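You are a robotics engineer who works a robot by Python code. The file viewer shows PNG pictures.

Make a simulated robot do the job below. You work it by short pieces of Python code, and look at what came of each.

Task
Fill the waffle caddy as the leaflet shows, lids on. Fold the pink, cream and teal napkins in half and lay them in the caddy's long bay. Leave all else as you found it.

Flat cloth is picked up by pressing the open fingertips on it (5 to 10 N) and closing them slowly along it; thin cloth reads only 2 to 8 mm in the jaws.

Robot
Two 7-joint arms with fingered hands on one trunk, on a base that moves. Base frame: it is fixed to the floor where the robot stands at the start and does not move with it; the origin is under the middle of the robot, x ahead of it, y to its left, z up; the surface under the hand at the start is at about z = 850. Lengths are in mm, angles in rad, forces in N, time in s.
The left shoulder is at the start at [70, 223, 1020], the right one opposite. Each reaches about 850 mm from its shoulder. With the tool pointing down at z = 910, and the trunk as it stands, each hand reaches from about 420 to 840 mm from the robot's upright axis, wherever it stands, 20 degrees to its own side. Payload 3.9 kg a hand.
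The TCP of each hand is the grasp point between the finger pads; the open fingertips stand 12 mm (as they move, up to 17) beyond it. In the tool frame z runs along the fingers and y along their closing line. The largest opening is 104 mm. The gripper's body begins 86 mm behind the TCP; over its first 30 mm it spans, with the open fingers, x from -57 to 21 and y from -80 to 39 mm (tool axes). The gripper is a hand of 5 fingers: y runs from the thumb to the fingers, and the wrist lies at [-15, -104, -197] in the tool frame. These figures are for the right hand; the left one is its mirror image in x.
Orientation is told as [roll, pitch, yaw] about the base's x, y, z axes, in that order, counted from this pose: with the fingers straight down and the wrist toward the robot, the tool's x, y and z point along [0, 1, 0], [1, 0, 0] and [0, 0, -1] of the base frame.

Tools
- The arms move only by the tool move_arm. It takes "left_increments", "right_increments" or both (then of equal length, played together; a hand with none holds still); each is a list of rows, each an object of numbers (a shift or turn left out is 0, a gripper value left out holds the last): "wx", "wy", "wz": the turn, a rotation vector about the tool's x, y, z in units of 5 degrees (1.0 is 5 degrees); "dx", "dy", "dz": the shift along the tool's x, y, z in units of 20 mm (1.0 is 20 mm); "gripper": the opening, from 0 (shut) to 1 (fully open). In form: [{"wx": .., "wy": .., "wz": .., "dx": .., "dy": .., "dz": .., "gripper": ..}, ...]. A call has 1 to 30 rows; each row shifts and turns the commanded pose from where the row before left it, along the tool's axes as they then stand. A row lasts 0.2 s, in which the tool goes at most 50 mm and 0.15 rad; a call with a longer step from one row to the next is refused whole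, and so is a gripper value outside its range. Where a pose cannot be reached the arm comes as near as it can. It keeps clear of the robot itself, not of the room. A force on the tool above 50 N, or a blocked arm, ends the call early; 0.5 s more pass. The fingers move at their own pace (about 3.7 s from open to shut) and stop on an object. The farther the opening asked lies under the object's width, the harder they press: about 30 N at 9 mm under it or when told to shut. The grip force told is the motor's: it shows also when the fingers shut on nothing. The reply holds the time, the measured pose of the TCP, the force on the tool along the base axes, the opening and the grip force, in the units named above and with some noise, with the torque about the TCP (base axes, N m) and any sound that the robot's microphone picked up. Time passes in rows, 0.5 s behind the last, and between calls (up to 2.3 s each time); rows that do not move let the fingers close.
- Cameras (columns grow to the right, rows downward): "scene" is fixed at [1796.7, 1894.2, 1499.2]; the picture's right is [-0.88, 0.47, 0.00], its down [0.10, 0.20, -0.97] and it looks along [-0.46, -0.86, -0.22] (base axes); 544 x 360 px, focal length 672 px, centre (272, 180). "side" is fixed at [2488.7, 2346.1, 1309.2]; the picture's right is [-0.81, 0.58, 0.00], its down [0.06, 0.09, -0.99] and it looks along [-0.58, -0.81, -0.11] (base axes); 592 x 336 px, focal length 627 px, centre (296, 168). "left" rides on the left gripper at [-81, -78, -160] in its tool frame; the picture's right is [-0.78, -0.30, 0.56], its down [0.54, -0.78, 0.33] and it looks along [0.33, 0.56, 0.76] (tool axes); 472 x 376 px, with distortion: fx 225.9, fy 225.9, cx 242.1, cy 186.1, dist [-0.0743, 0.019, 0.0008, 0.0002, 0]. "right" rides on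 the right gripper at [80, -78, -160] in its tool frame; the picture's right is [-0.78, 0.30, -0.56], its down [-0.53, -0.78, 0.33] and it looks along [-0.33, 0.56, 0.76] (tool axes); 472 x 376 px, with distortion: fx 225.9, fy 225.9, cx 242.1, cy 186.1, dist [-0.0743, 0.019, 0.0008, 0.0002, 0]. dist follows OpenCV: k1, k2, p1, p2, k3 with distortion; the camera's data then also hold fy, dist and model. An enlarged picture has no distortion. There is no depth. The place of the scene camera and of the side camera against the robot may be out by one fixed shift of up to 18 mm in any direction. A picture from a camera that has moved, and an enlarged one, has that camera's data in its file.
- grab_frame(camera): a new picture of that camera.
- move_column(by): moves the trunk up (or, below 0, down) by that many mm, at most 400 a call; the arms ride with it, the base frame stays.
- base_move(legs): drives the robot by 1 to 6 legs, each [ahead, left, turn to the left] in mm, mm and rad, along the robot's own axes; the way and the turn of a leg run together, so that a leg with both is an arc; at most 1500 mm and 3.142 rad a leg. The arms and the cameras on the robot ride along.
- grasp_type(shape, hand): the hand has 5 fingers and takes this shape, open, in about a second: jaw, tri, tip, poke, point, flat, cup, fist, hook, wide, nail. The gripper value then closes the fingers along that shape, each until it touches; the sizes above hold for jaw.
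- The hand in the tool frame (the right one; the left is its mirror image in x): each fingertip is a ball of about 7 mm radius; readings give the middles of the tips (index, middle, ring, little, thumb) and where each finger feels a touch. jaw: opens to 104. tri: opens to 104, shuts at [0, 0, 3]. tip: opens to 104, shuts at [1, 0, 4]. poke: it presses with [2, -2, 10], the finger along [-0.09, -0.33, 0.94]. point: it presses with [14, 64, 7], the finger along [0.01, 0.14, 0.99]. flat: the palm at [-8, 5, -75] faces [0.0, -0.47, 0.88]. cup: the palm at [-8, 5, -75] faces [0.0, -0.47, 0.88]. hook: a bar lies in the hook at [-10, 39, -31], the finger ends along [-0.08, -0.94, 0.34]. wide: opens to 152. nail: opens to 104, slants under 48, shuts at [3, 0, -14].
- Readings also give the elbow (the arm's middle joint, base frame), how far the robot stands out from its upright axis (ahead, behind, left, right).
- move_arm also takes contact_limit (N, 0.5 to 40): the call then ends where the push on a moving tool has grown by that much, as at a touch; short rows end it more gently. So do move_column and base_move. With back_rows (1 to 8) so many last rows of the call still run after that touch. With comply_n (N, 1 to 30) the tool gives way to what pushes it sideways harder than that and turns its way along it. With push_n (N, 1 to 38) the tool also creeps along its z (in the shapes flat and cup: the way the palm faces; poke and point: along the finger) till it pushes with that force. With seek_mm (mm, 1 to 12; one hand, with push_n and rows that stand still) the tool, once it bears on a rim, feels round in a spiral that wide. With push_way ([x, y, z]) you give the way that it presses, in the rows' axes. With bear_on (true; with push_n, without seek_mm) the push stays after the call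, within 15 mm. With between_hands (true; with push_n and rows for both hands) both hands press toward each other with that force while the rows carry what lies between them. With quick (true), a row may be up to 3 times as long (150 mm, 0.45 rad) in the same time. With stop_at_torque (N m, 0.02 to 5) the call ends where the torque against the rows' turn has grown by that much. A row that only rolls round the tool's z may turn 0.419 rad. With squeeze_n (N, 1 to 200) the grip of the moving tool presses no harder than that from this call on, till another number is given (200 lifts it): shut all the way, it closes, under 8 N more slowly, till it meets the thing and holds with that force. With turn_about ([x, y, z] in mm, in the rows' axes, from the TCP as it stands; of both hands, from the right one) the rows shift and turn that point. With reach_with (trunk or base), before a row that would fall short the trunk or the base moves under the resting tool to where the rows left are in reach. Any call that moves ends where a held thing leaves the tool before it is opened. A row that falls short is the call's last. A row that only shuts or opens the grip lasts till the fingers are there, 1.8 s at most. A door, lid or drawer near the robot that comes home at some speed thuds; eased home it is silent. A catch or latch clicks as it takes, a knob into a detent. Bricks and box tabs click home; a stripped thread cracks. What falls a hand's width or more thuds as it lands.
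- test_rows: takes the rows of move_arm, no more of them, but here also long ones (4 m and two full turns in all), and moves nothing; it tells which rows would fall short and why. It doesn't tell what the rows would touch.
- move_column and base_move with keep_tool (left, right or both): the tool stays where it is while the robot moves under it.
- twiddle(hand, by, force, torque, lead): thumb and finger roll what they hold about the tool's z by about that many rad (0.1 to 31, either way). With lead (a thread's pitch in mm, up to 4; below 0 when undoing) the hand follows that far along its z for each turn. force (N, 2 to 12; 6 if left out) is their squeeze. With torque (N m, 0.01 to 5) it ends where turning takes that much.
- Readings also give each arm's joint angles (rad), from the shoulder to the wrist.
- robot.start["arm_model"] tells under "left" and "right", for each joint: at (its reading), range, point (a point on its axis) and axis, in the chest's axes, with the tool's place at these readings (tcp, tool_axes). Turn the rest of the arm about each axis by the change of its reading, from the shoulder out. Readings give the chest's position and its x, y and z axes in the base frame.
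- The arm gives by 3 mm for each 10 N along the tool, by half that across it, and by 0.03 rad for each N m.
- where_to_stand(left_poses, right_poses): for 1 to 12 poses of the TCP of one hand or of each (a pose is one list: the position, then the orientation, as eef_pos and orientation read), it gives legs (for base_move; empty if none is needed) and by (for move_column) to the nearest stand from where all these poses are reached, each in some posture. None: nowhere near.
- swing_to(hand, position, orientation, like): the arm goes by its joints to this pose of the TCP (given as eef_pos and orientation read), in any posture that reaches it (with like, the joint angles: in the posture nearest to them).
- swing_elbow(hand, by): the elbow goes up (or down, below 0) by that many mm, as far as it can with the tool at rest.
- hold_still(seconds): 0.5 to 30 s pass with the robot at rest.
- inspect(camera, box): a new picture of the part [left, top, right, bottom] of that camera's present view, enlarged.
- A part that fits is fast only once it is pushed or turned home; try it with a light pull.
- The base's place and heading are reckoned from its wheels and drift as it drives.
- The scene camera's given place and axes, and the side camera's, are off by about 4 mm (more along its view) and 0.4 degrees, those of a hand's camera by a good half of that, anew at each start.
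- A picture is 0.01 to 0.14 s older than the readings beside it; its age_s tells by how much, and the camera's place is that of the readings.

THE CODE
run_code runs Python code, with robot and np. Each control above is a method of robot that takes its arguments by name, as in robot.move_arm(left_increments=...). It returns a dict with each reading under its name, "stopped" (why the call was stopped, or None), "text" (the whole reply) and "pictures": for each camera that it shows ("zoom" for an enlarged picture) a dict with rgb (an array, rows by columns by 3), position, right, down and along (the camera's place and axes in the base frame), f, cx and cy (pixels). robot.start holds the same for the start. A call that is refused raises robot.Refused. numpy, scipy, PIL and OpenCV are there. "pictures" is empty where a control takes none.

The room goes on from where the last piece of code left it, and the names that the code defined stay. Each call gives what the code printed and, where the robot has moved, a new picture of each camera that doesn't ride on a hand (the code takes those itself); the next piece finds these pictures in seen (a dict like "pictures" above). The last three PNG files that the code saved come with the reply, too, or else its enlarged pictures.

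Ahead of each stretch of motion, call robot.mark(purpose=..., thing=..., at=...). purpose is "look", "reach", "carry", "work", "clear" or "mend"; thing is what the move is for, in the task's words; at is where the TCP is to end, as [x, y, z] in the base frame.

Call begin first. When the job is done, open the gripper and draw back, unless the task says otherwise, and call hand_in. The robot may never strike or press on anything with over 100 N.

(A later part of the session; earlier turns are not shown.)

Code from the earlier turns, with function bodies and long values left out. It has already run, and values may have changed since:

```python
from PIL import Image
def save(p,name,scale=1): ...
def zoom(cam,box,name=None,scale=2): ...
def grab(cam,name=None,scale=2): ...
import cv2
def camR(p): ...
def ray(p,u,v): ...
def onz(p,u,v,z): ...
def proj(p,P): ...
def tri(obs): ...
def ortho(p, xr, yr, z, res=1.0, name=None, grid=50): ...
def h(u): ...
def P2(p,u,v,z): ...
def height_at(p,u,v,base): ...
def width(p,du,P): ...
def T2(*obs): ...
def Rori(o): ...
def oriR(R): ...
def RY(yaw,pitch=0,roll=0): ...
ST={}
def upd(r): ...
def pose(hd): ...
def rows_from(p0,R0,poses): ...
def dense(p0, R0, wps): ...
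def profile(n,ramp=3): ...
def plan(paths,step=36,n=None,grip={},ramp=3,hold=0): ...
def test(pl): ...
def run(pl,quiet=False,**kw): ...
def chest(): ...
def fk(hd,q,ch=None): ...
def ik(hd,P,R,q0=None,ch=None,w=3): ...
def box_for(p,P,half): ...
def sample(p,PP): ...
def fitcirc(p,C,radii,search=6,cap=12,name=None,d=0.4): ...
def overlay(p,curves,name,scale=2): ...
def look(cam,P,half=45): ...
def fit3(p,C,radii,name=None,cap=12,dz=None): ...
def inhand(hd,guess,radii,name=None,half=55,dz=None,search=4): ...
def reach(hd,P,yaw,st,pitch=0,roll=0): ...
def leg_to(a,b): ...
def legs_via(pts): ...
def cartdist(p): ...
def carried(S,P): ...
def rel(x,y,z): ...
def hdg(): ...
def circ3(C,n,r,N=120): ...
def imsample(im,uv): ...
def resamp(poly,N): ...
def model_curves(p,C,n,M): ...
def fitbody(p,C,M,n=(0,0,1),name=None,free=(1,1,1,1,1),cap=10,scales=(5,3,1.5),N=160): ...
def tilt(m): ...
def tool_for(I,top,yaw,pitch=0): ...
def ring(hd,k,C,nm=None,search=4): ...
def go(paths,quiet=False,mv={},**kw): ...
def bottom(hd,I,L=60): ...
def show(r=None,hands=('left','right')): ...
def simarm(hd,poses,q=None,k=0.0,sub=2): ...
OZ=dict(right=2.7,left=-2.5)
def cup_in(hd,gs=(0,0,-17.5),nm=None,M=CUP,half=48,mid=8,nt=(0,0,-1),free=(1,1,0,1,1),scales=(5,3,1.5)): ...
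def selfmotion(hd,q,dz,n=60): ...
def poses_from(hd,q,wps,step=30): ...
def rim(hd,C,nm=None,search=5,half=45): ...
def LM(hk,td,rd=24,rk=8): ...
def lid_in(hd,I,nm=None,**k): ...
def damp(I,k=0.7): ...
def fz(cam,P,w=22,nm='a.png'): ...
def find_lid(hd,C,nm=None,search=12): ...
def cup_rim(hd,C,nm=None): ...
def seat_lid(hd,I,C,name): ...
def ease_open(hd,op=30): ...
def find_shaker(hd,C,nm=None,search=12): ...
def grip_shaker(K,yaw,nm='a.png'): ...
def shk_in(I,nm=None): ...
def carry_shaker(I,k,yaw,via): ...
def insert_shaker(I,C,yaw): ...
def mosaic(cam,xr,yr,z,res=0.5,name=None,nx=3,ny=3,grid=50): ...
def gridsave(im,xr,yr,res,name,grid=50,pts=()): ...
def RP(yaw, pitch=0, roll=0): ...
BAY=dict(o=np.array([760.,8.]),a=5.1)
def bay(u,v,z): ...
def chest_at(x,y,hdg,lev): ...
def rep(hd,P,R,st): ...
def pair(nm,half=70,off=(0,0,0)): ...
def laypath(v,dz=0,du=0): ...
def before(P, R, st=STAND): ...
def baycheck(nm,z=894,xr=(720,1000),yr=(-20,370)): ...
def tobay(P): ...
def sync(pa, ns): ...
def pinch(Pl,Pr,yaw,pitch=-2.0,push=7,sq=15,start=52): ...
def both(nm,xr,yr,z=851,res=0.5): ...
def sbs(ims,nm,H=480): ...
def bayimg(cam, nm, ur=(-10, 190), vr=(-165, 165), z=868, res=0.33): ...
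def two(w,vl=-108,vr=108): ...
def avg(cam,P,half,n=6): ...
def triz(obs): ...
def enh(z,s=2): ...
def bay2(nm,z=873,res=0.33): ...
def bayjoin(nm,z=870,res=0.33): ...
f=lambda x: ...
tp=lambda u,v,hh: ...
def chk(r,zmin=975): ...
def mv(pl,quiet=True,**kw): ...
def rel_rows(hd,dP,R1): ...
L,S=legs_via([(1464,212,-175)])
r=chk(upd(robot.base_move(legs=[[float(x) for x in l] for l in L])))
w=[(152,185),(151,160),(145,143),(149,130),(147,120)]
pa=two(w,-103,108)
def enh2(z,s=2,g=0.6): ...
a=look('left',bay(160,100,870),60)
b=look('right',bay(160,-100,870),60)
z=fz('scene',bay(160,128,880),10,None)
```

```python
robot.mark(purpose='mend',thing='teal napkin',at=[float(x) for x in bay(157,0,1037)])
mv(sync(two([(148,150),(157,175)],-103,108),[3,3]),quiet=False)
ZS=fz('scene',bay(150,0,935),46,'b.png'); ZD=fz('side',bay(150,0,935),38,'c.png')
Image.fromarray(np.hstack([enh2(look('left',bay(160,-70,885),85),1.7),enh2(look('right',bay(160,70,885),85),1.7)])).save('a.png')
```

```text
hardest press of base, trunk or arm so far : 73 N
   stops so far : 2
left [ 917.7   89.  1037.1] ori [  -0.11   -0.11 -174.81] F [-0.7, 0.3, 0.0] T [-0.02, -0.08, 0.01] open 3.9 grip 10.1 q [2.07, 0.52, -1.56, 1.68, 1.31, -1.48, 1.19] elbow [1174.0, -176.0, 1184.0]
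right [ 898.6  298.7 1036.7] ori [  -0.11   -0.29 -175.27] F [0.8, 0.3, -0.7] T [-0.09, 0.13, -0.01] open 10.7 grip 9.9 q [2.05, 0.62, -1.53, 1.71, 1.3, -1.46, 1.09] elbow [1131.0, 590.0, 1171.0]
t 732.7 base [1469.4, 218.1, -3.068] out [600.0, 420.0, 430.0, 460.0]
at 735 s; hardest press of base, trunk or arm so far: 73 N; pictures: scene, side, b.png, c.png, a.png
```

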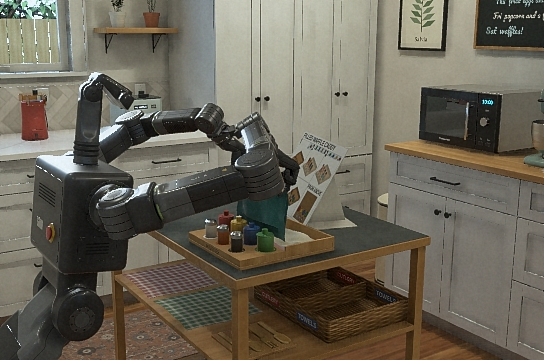

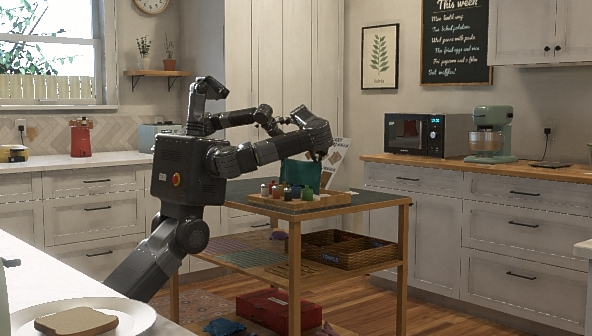

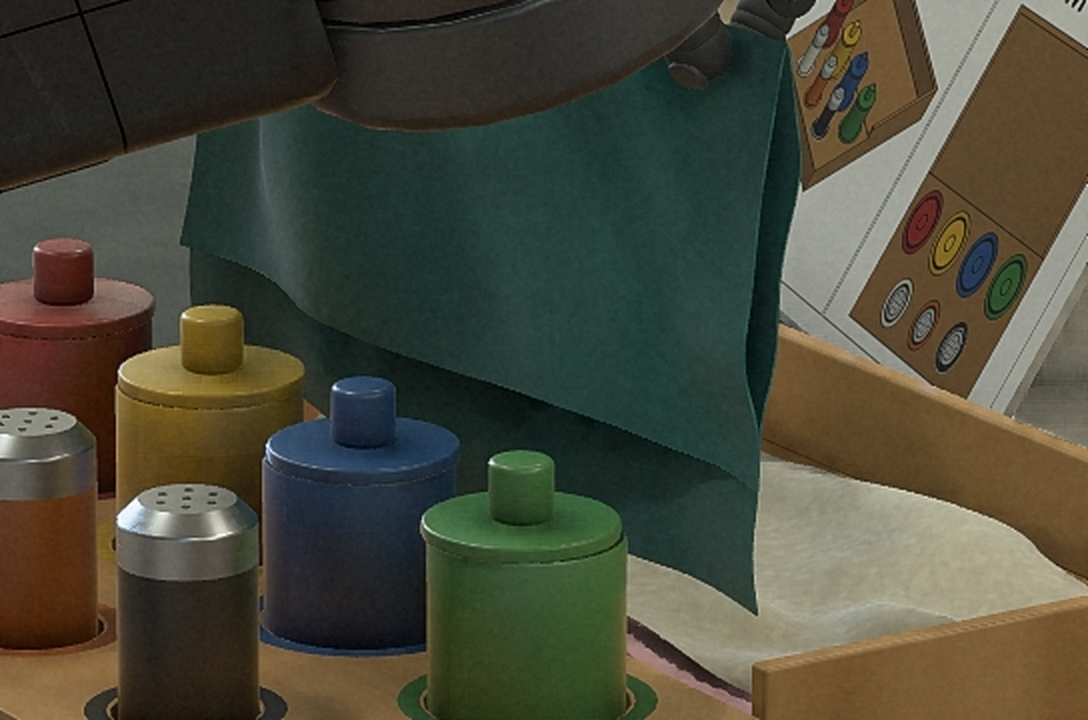

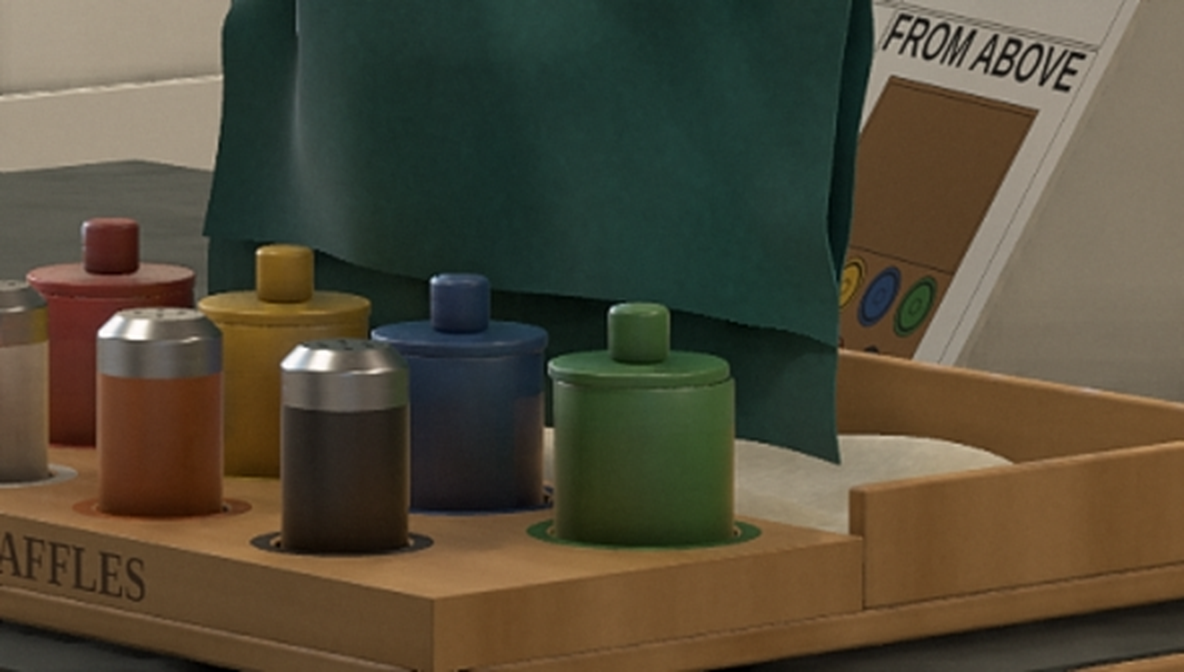

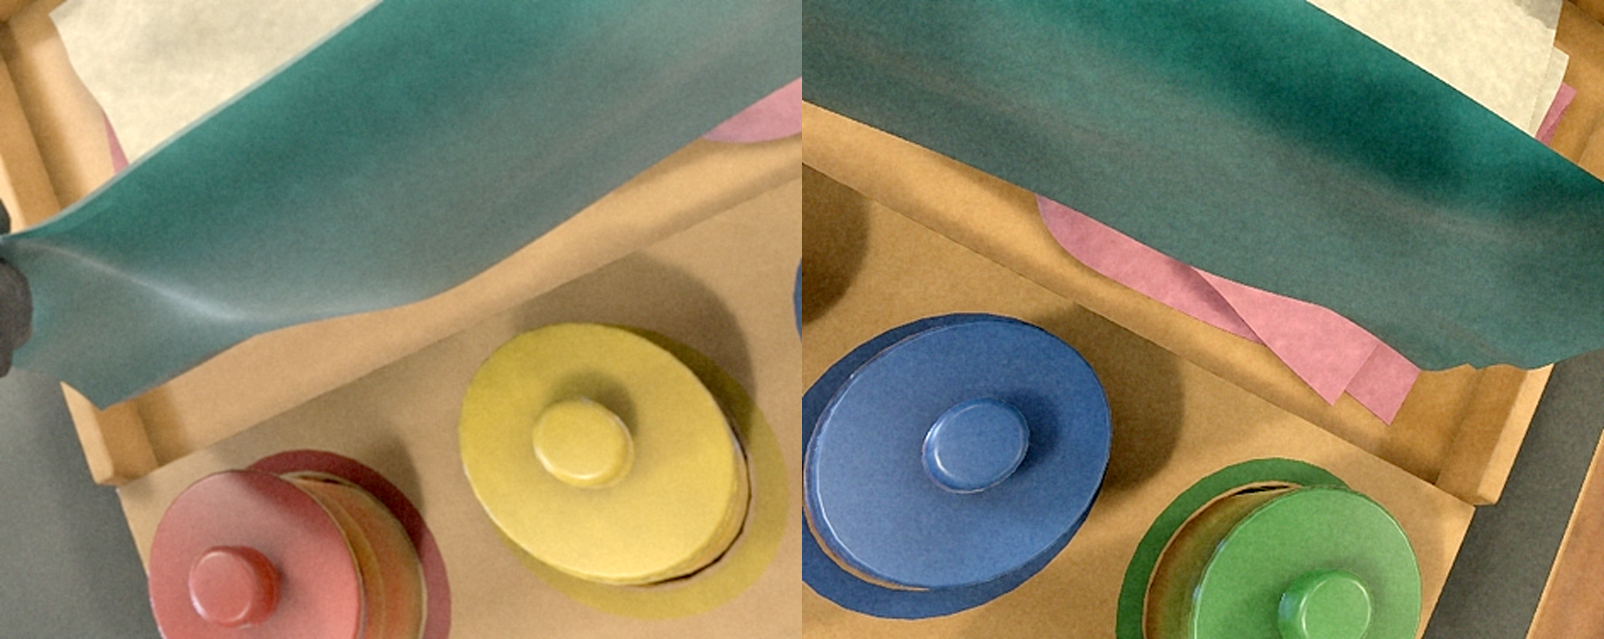

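```python
A=look('left',bay(160,-70,885),85); B=look('right',bay(160,70,885),85)
g=lambda x:(x+0.5)/1.7-0.5
def oz(p,x,y,z,hd): return tobay(onz(p,g(x),g(y),z+OZ[hd])-[0,0,OZ[hd]]).tolist()
print('R far',oz(B,1424-802,372,893,'right'),'R near',oz(B,1470-802,364,927,'right'))
for x,y in((1320,305),(1190,266),(1040,198),(810,103)): print('edge',oz(B,x-802,y,884,'right'),oz(B,x-802,y,921,'right'))
print('L near',oz(A,104,408,922,'left'))
for x,y in((250,337),(430,298),(705,137)): print('edge',oz(A,x,y,890,'left'),oz(A,x,y,921,'left'))
print('deck edge',oz(B,1300-802,410,882,'right'),oz(A,300,403,882,'left'))
print('pink corner',oz(B,1333-802,405,866,'right'))
bayimg('right','a.png',ur=(90,200),z=890); bayimg('left','b.png',ur=(90,200),z=890)
```

```text
R far [153.3, 122.2, 31.0] R near [155.9, 121.2, 65.0]
edge [147.5, 91.1, 22.0] [157.9, 83.3, 59.0]
edge [153.5, 57.1, 22.0] [163.2, 53.4, 59.0]
edge [155.0, 18.9, 22.0] [164.4, 19.8, 59.0]
edge [158.7, -31.9, 22.0] [167.8, -24.9, 59.0]
L near [158.2, -138.4, 60.0]
edge [150.3, -104.7, 28.0] [158.9, -96.4, 59.0]
edge [162.0, -58.8, 28.0] [169.4, -55.0, 59.0]
edge [157.3, 13.3, 28.0] [165.2, 9.8, 59.0]
deck edge [172.9, 99.3, 20.0] [169.1, -102.4, 20.0]
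pink corner [164.9, 110.7, 4.0]
at 735 s; hardest press of base, trunk or arm so far: 73 N; pictures: a.png, b.png
```

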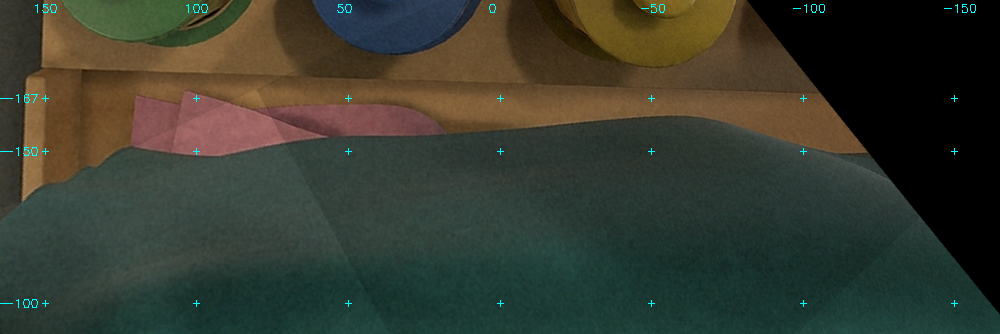

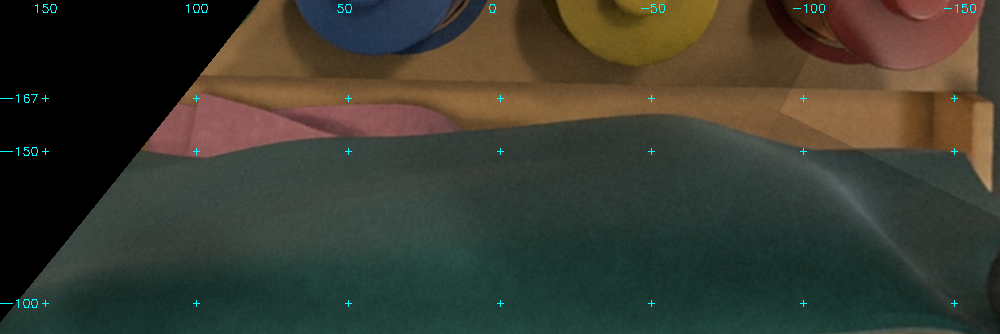

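```python
robot.mark(purpose='carry',thing='teal napkin',at=[float(x) for x in bay(45,5,890)])
Rb=RP(185,0)
def wp(w,v): return [(bay(x[0],v,862+x[1]),RP(185,x[2] if len(x)>2 else 0),x[3] if len(x)>3 else None) for x in w]
pa={'right':wp([(163,168),(162,151),(151,141),(140,131)],115),'left':wp([(162,168),(161,146),(152,136),(141,128)],-96)}
mv(sync(pa,[3,4,2,2]),quiet=False)
ZS=fz('scene',bay(150,60,905),34,'b.png')
Image.fromarray(np.hstack([enh2(look('left',bay(150,-70,875),80),1.7),enh2(look('right',bay(150,80,875),80),1.7)])).save('a.png')
```

```text
hardest press of base, trunk or arm so far : 73 N
   stops so far : 2
left [901.   94.2 989.7] ori [  -0.11   -0.23 -174.81] F [-0.5, 0.4, 0.3] T [-0.04, -0.06, 0.02] open 3.9 grip 9.3 q [2.0, 0.5, -1.62, 1.67, 1.23, -1.4, 1.23] elbow [1164.0, -171.0, 1164.0]
right [881.1 303.9 993.4] ori [   0.17    0.17 -174.92] F [0.7, 0.2, -0.9] T [-0.09, 0.15, -0.01] open 10.7 grip 10.6 q [1.98, 0.64, -1.58, 1.7, 1.25, -1.37, 1.08] elbow [1127.0, 594.0, 1152.0]
t 737.3 base [1469.4, 218.1, -3.068] out [620.0, 410.0, 430.0, 470.0]
at 738 s; hardest press of base, trunk or arm so far: 73 N; pictures: scene, side, b.png, a.png
```

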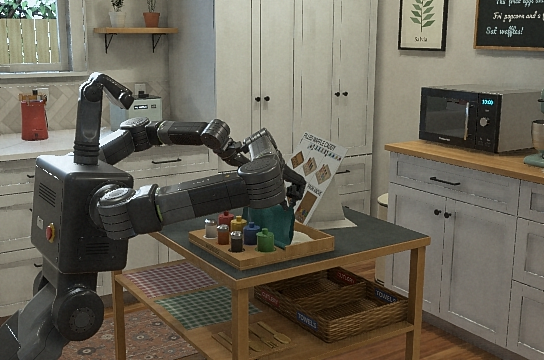

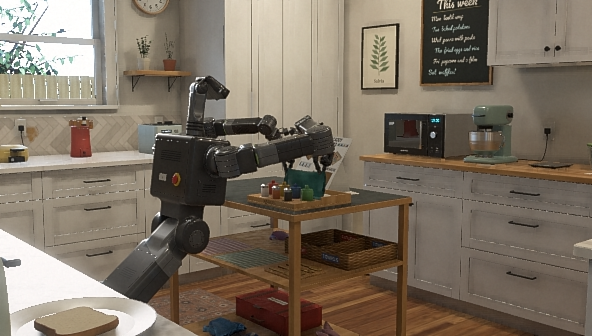

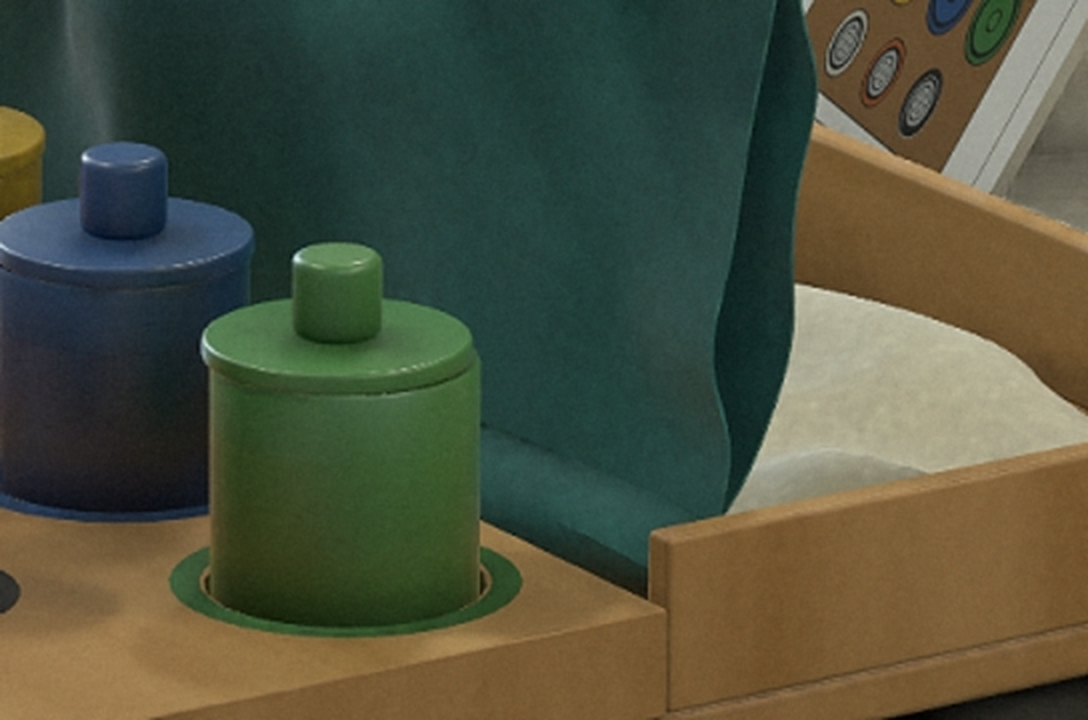

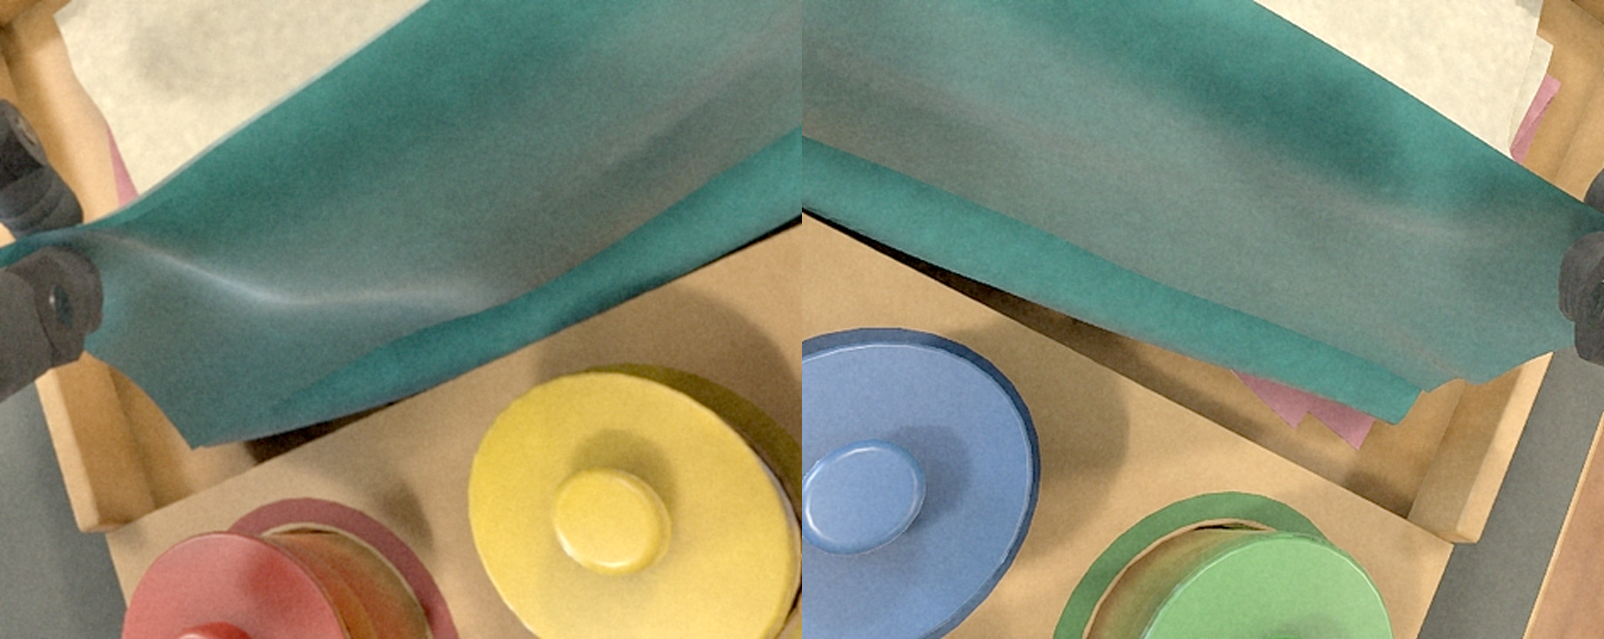

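```python
A=look('left',bay(158,-112,872),30); B=look('right',bay(155,112,872),30)
Image.fromarray(np.hstack([enh2(A,1.7),enh2(B,1.7)])).save('a.png')
z=fz('scene',bay(150,110,882),12,None); Image.fromarray(enh2(z)).save('c.png')
z=fz('side',bay(150,110,882),10,None); Image.fromarray(enh2(z)).save('b.png')
```

```text
at 738 s; hardest press of base, trunk or arm so far: 73 N; pictures: a.png, c.png, b.png
```

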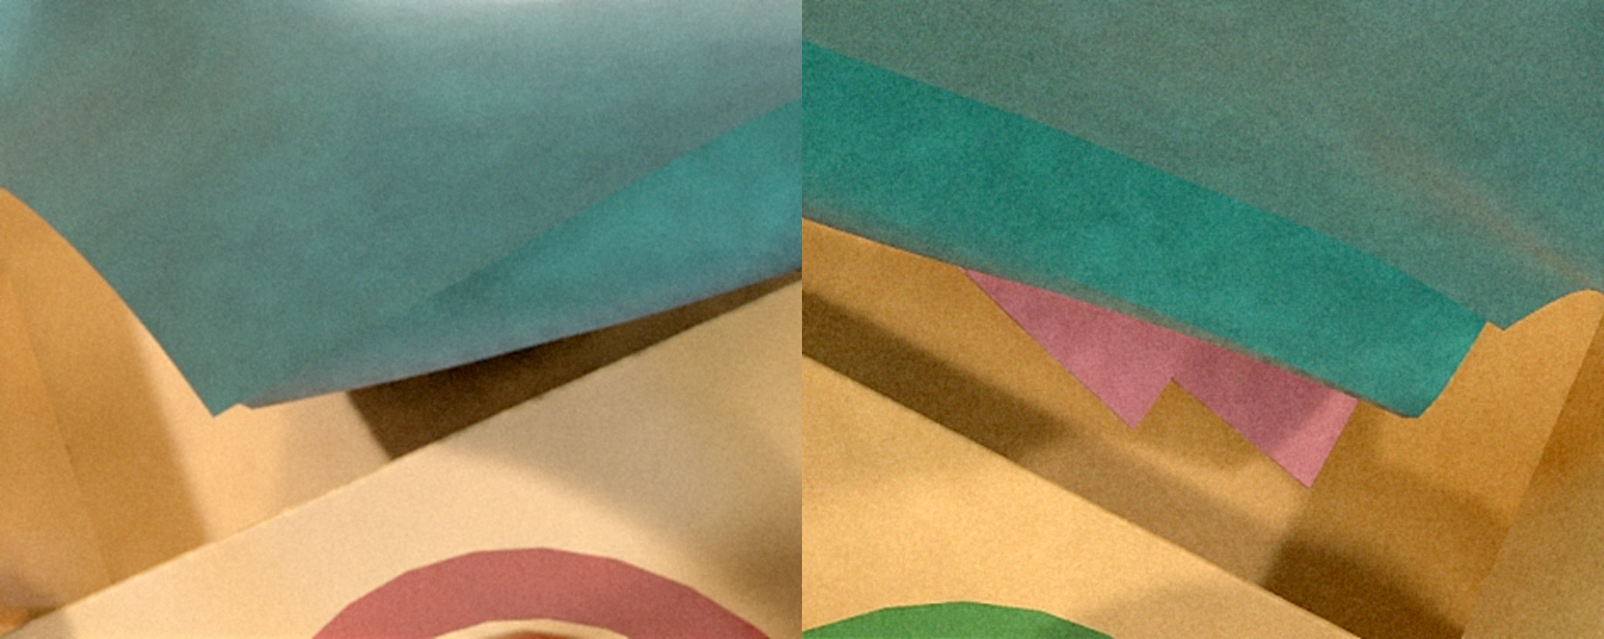

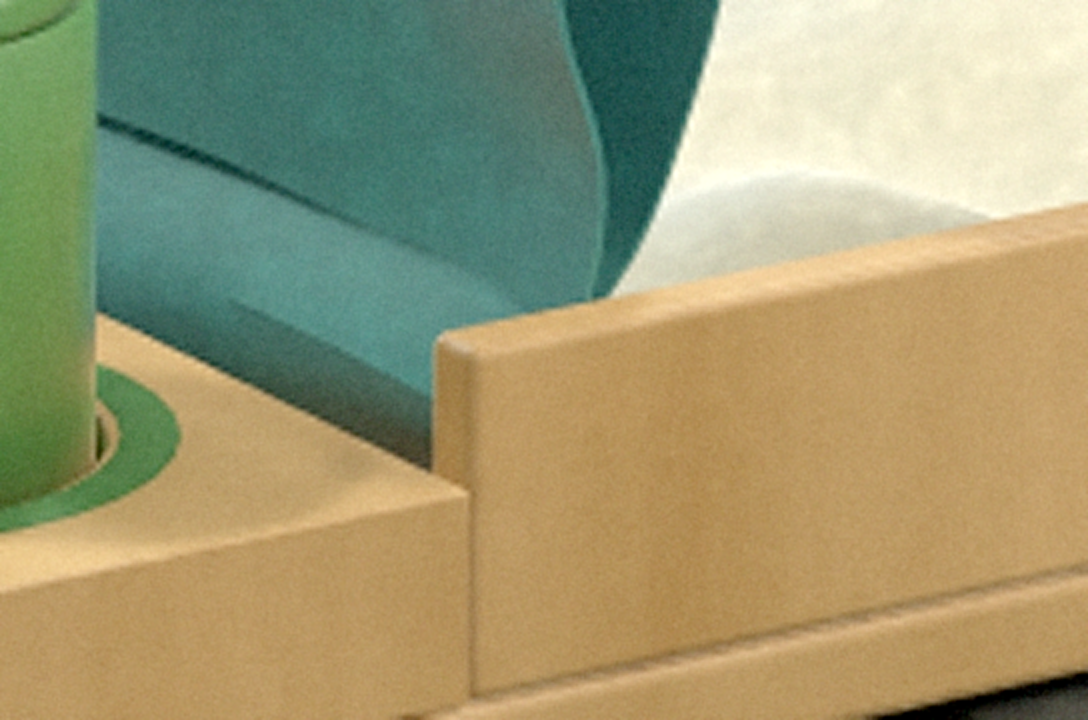

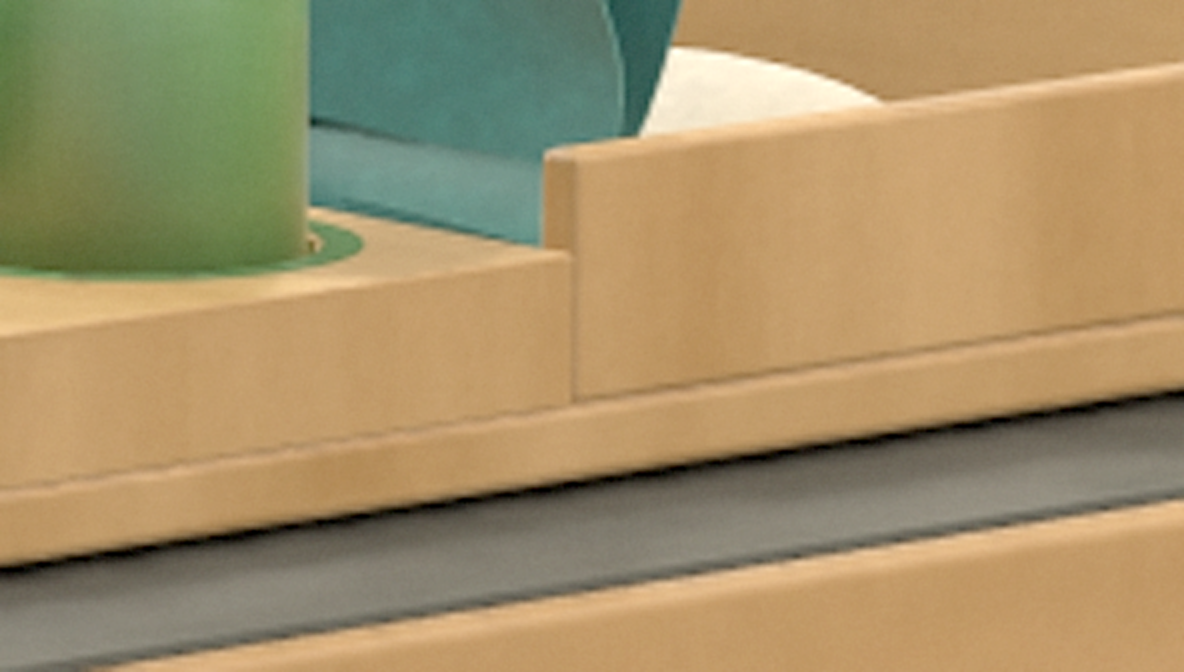

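```python
print('R near',oz(B,1503-802,330,883,'right'),'R knee',oz(B,1415-802,417,874,'right'),'knee2',oz(B,10,220,875,'right'),'near2',oz(B,10,45,880,'right'))
print('L near',oz(A,215,416,875,'left'),'L knee',oz(A,250,408,872,'left'),'knee2',oz(A,790,272,875,'left'),'near2',oz(A,790,105,880,'left'))
a=bayimg('left',None,ur=(100,190),z=877); b=bayimg('right',None,ur=(100,190),z=877); Image.fromarray(np.vstack([a,b])).save('a.png')
```

```text
R near [147.5, 132.8, 21.0] R knee [155.6, 131.5, 12.0] knee2 [163.1, 75.2, 13.0] near2 [151.7, 67.3, 18.0]
L near [157.6, -132.3, 13.0] L knee [157.7, -130.0, 10.0] knee2 [167.6, -78.6, 13.0] near2 [156.7, -71.0, 18.0]
at 738 s; hardest press of base, trunk or arm so far: 73 N; pictures: a.png
```

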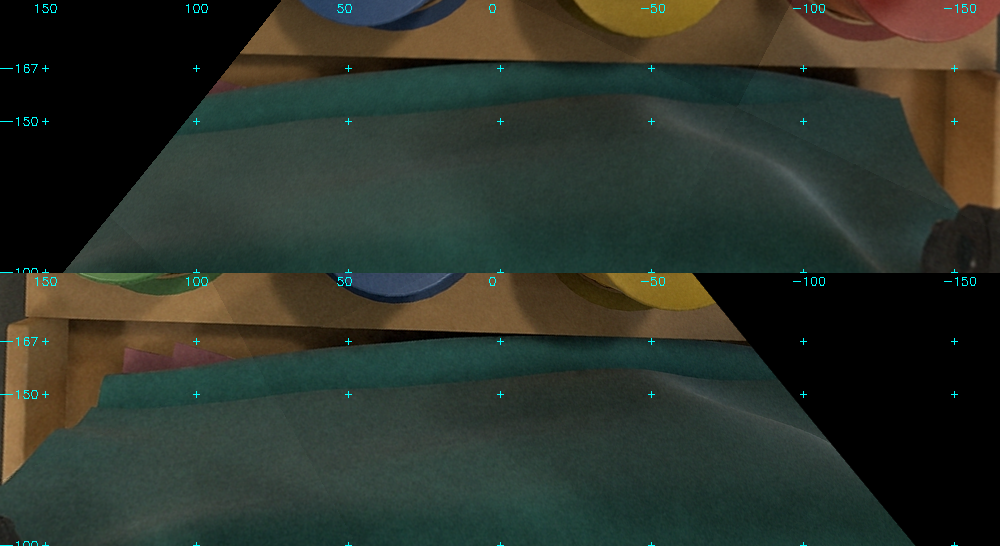

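```python
pa={'right':wp([(142,124),(133,112,1),(112,92,5),(87,69,10),(66,51,15)],114),'left':wp([(140,122),(131,110,1),(111,90,5),(87,68,10),(67,50,15)],-97)}
mv(sync(pa,[2,2,3,3,3]),quiet=False)
a=bayimg('left',None,z=877,res=0.4); b=bayimg('right',None,z=877,res=0.4); Image.fromarray(np.vstack([a,b])).save('a.png')
ZS=fz('scene',bay(80,60,890),34,'b.png'); ZD=fz('side',bay(80,60,890),28,'c.png')
```

```text
hardest press of base, trunk or arm so far : 73 N
   stops so far : 2
left [827.4  86.7 911.3] ori [   0.11   15.18 -174.98] F [-0.7, 0.3, 0.5] T [-0.03, -0.11, 0.01] open 3.9 grip 9.9 q [1.83, 0.28, -1.63, 1.06, 1.41, -1.34, 0.82] elbow [1125.0, -104.0, 1117.0]
right [808.3 297.  912.5] ori [  -0.29   15.01 -174.98] F [0.8, 0.2, -0.4] T [-0.06, 0.12, -0.01] open 10.9 grip 10.5 q [1.81, 0.38, -1.58, 1.1, 1.39, -1.35, 0.72] elbow [1087.0, 515.0, 1110.0]
t 740.8 base [1469.4, 218.0, -3.068] out [720.0, 410.0, 360.0, 400.0]
at 745 s; hardest press of base, trunk or arm so far: 73 N; pictures: scene, side, a.png, b.png, c.png
```

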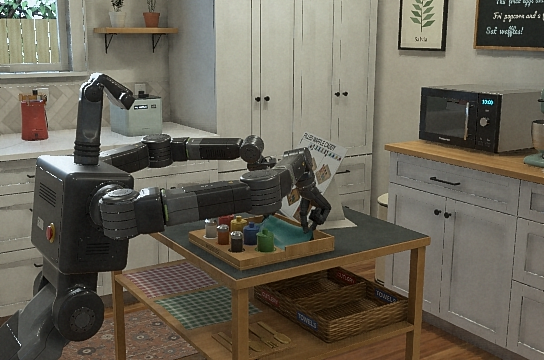

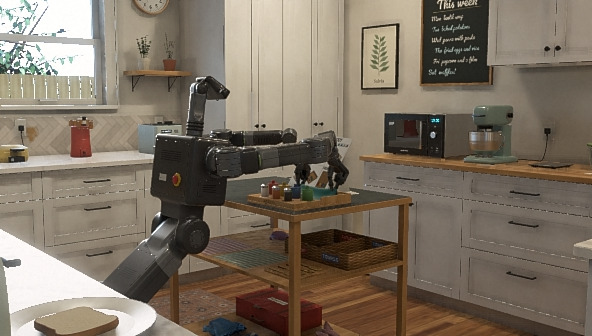

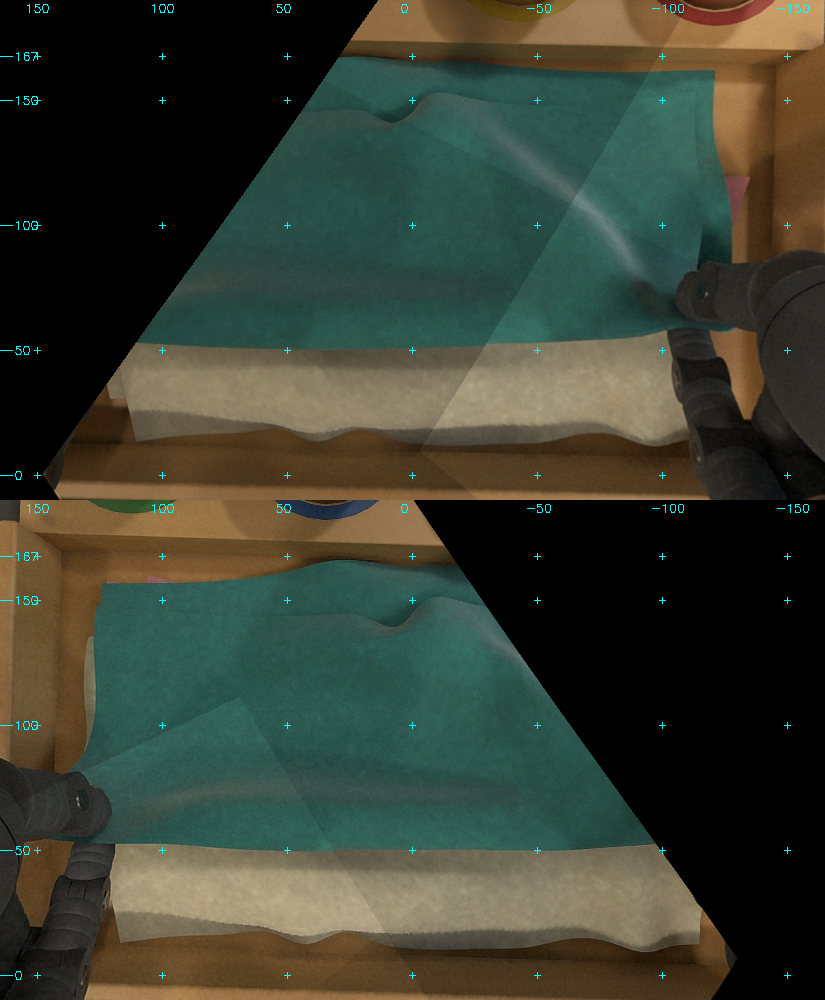

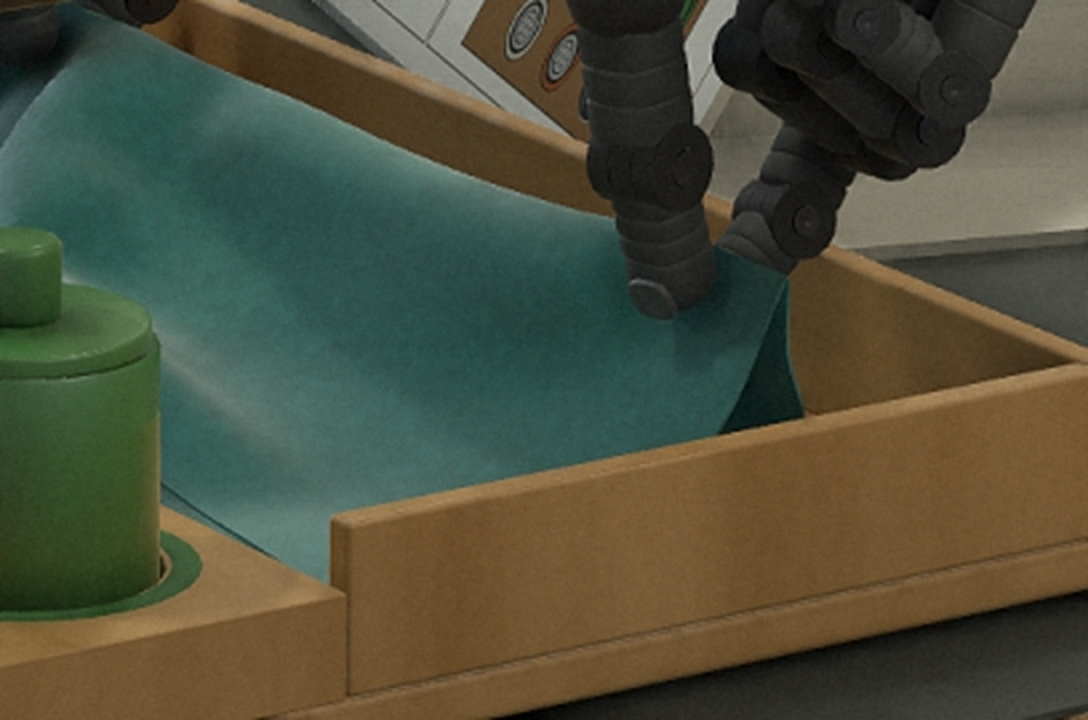

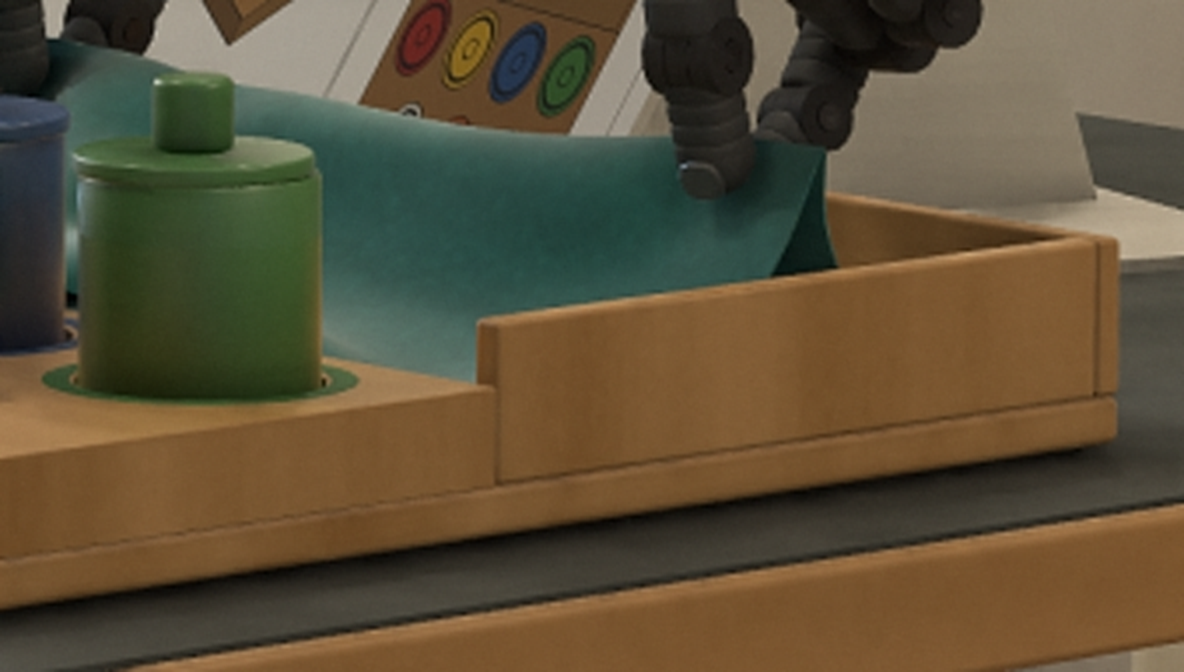

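```python
pa={'right':wp([(55,41,18),(46,33,21)],114),'left':wp([(56,41,18),(48,33,21)],-97)}
mv(sync(pa,[2,3]),contact_limit=4)
robot.mark(purpose='clear',thing='teal napkin',at=[float(x) for x in bay(70,0,985)])
pa={'right':wp([(45,34,21,14),(44,37,21,24),(44,41,20,26),(50,75,12,30),(70,123,0,30)],114),'left':wp([(47,34,21,14),(46,37,21,24),(46,41,20,26),(52,75,12,30),(70,123,0,30)],-97)}
mv(sync(pa,[2,3,2,3,4]),quiet=False)
bayjoin('a.png',z=876)
ZS=fz('scene',bay(80,0,890),44,'b.png'); ZD=fz('side',bay(80,0,890),34,'c.png')
```

```text
hardest press of base, trunk or arm so far : 73 N
   stops so far : 2
left [830.4  87.  985.5] ori [   0.      0.29 -175.1 ] F [-0.8, 0.3, 0.1] T [-0.03, -0.1, 0.0] open 28.9 grip 0.0 q [1.96, 0.39, -1.64, 1.34, 1.25, -1.3, 1.02] elbow [1145.0, -139.0, 1155.0]
right [811.7 297.3 985.6] ori [   0.11    0.11 -175.38] F [0.5, 0.3, -0.6] T [-0.06, 0.11, -0.02] open 31.2 grip 0.1 q [1.93, 0.51, -1.58, 1.38, 1.24, -1.29, 0.92] elbow [1106.0, 555.0, 1143.0]
t 751.6 base [1469.4, 218.1, -3.068] out [700.0, 410.0, 400.0, 430.0]
at 752 s; hardest press of base, trunk or arm so far: 73 N; pictures: scene, side, a.png, b.png, c.png
```

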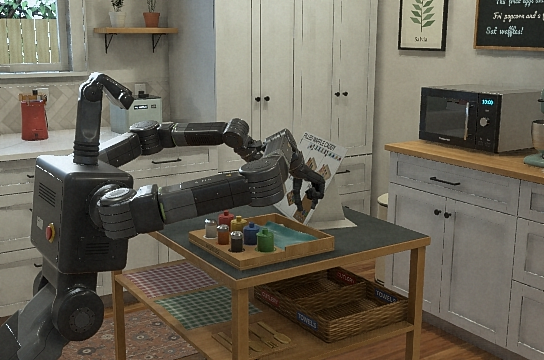

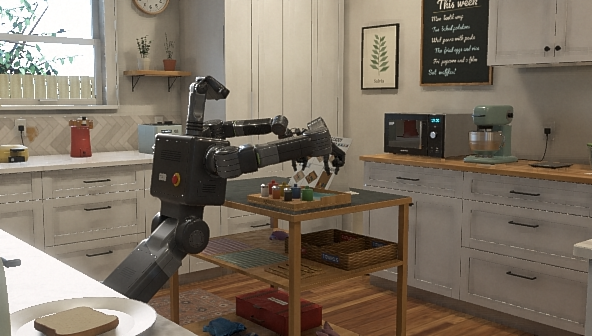

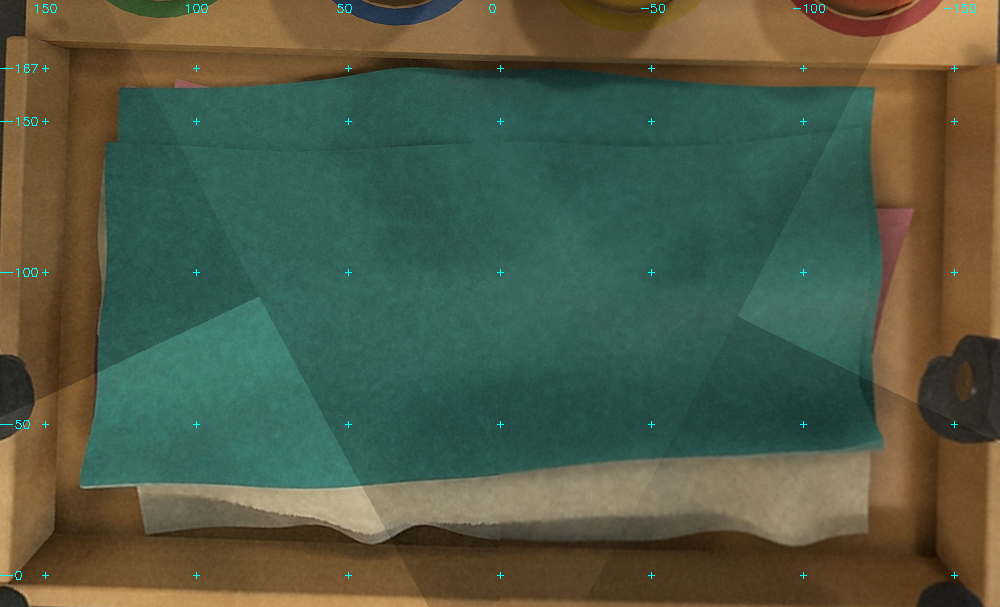

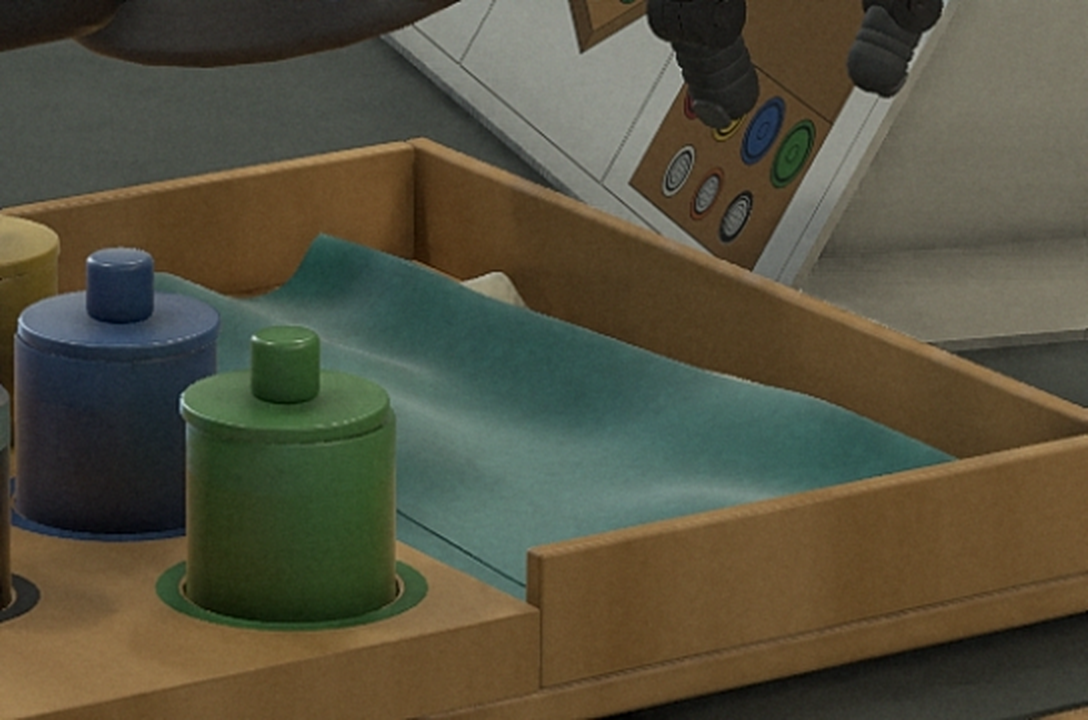

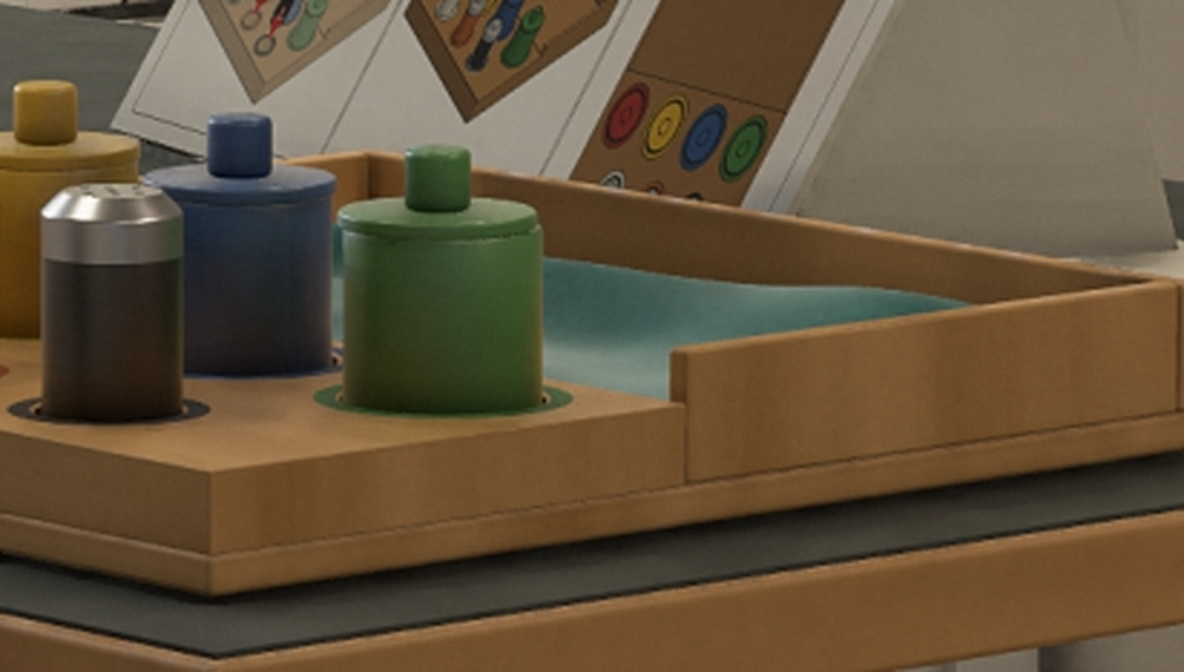

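```python
robot.mark(purpose='clear',thing='teal napkin',at=[float(x) for x in bay(215,0,1115)])
pa={'left':[(bay(110,-115,1060),RY(185),104),(bay(215,-135,1115),RY(185),104)],'right':[(bay(110,130,1060),RY(185),104),(bay(215,150,1115),RY(185),104)]}
mv(sync(pa,[6,8]),quiet=False)
ZS=fz('scene',bay(200,0,900),52,'b.png'); ZD=fz('side',bay(200,0,900),36,'c.png')
a=bayimg('left',None,ur=(-20,340),vr=(-175,175),z=884,res=0.42); b=bayimg('right',None,ur=(-20,340),vr=(-175,175),z=884,res=0.42)
W=a.shape[1]; Image.fromarray(np.hstack([b[:,:W//2],a[:,W//2:]])).save('a.png')
```

```text
hardest press of base, trunk or arm so far : 73 N
   stops so far : 2
left [ 979.1   61.9 1114.1] ori [  -0.29   -0.11 -174.98] F [-0.6, 0.0, 0.0] T [0.01, -0.05, 0.0] open 97.5 grip 0.0 q [2.25, 0.63, -1.5, 1.79, 1.49, -1.6, 1.17] elbow [1215.0, -205.0, 1221.0]
right [ 952.2  346.1 1115.3] ori [   0.11    0.   -174.92] F [0.3, 0.4, -0.6] T [-0.08, 0.07, 0.0] open 99.1 grip 0.0 q [2.2, 0.76, -1.44, 1.79, 1.48, -1.61, 1.02] elbow [1169.0, 628.0, 1200.0]
t 755.0 base [1469.4, 218.1, -3.068] out [570.0, 420.0, 460.0, 500.0]
at 759 s; hardest press of base, trunk or arm so far: 73 N; pictures: scene, side, b.png, c.png, a.png
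```

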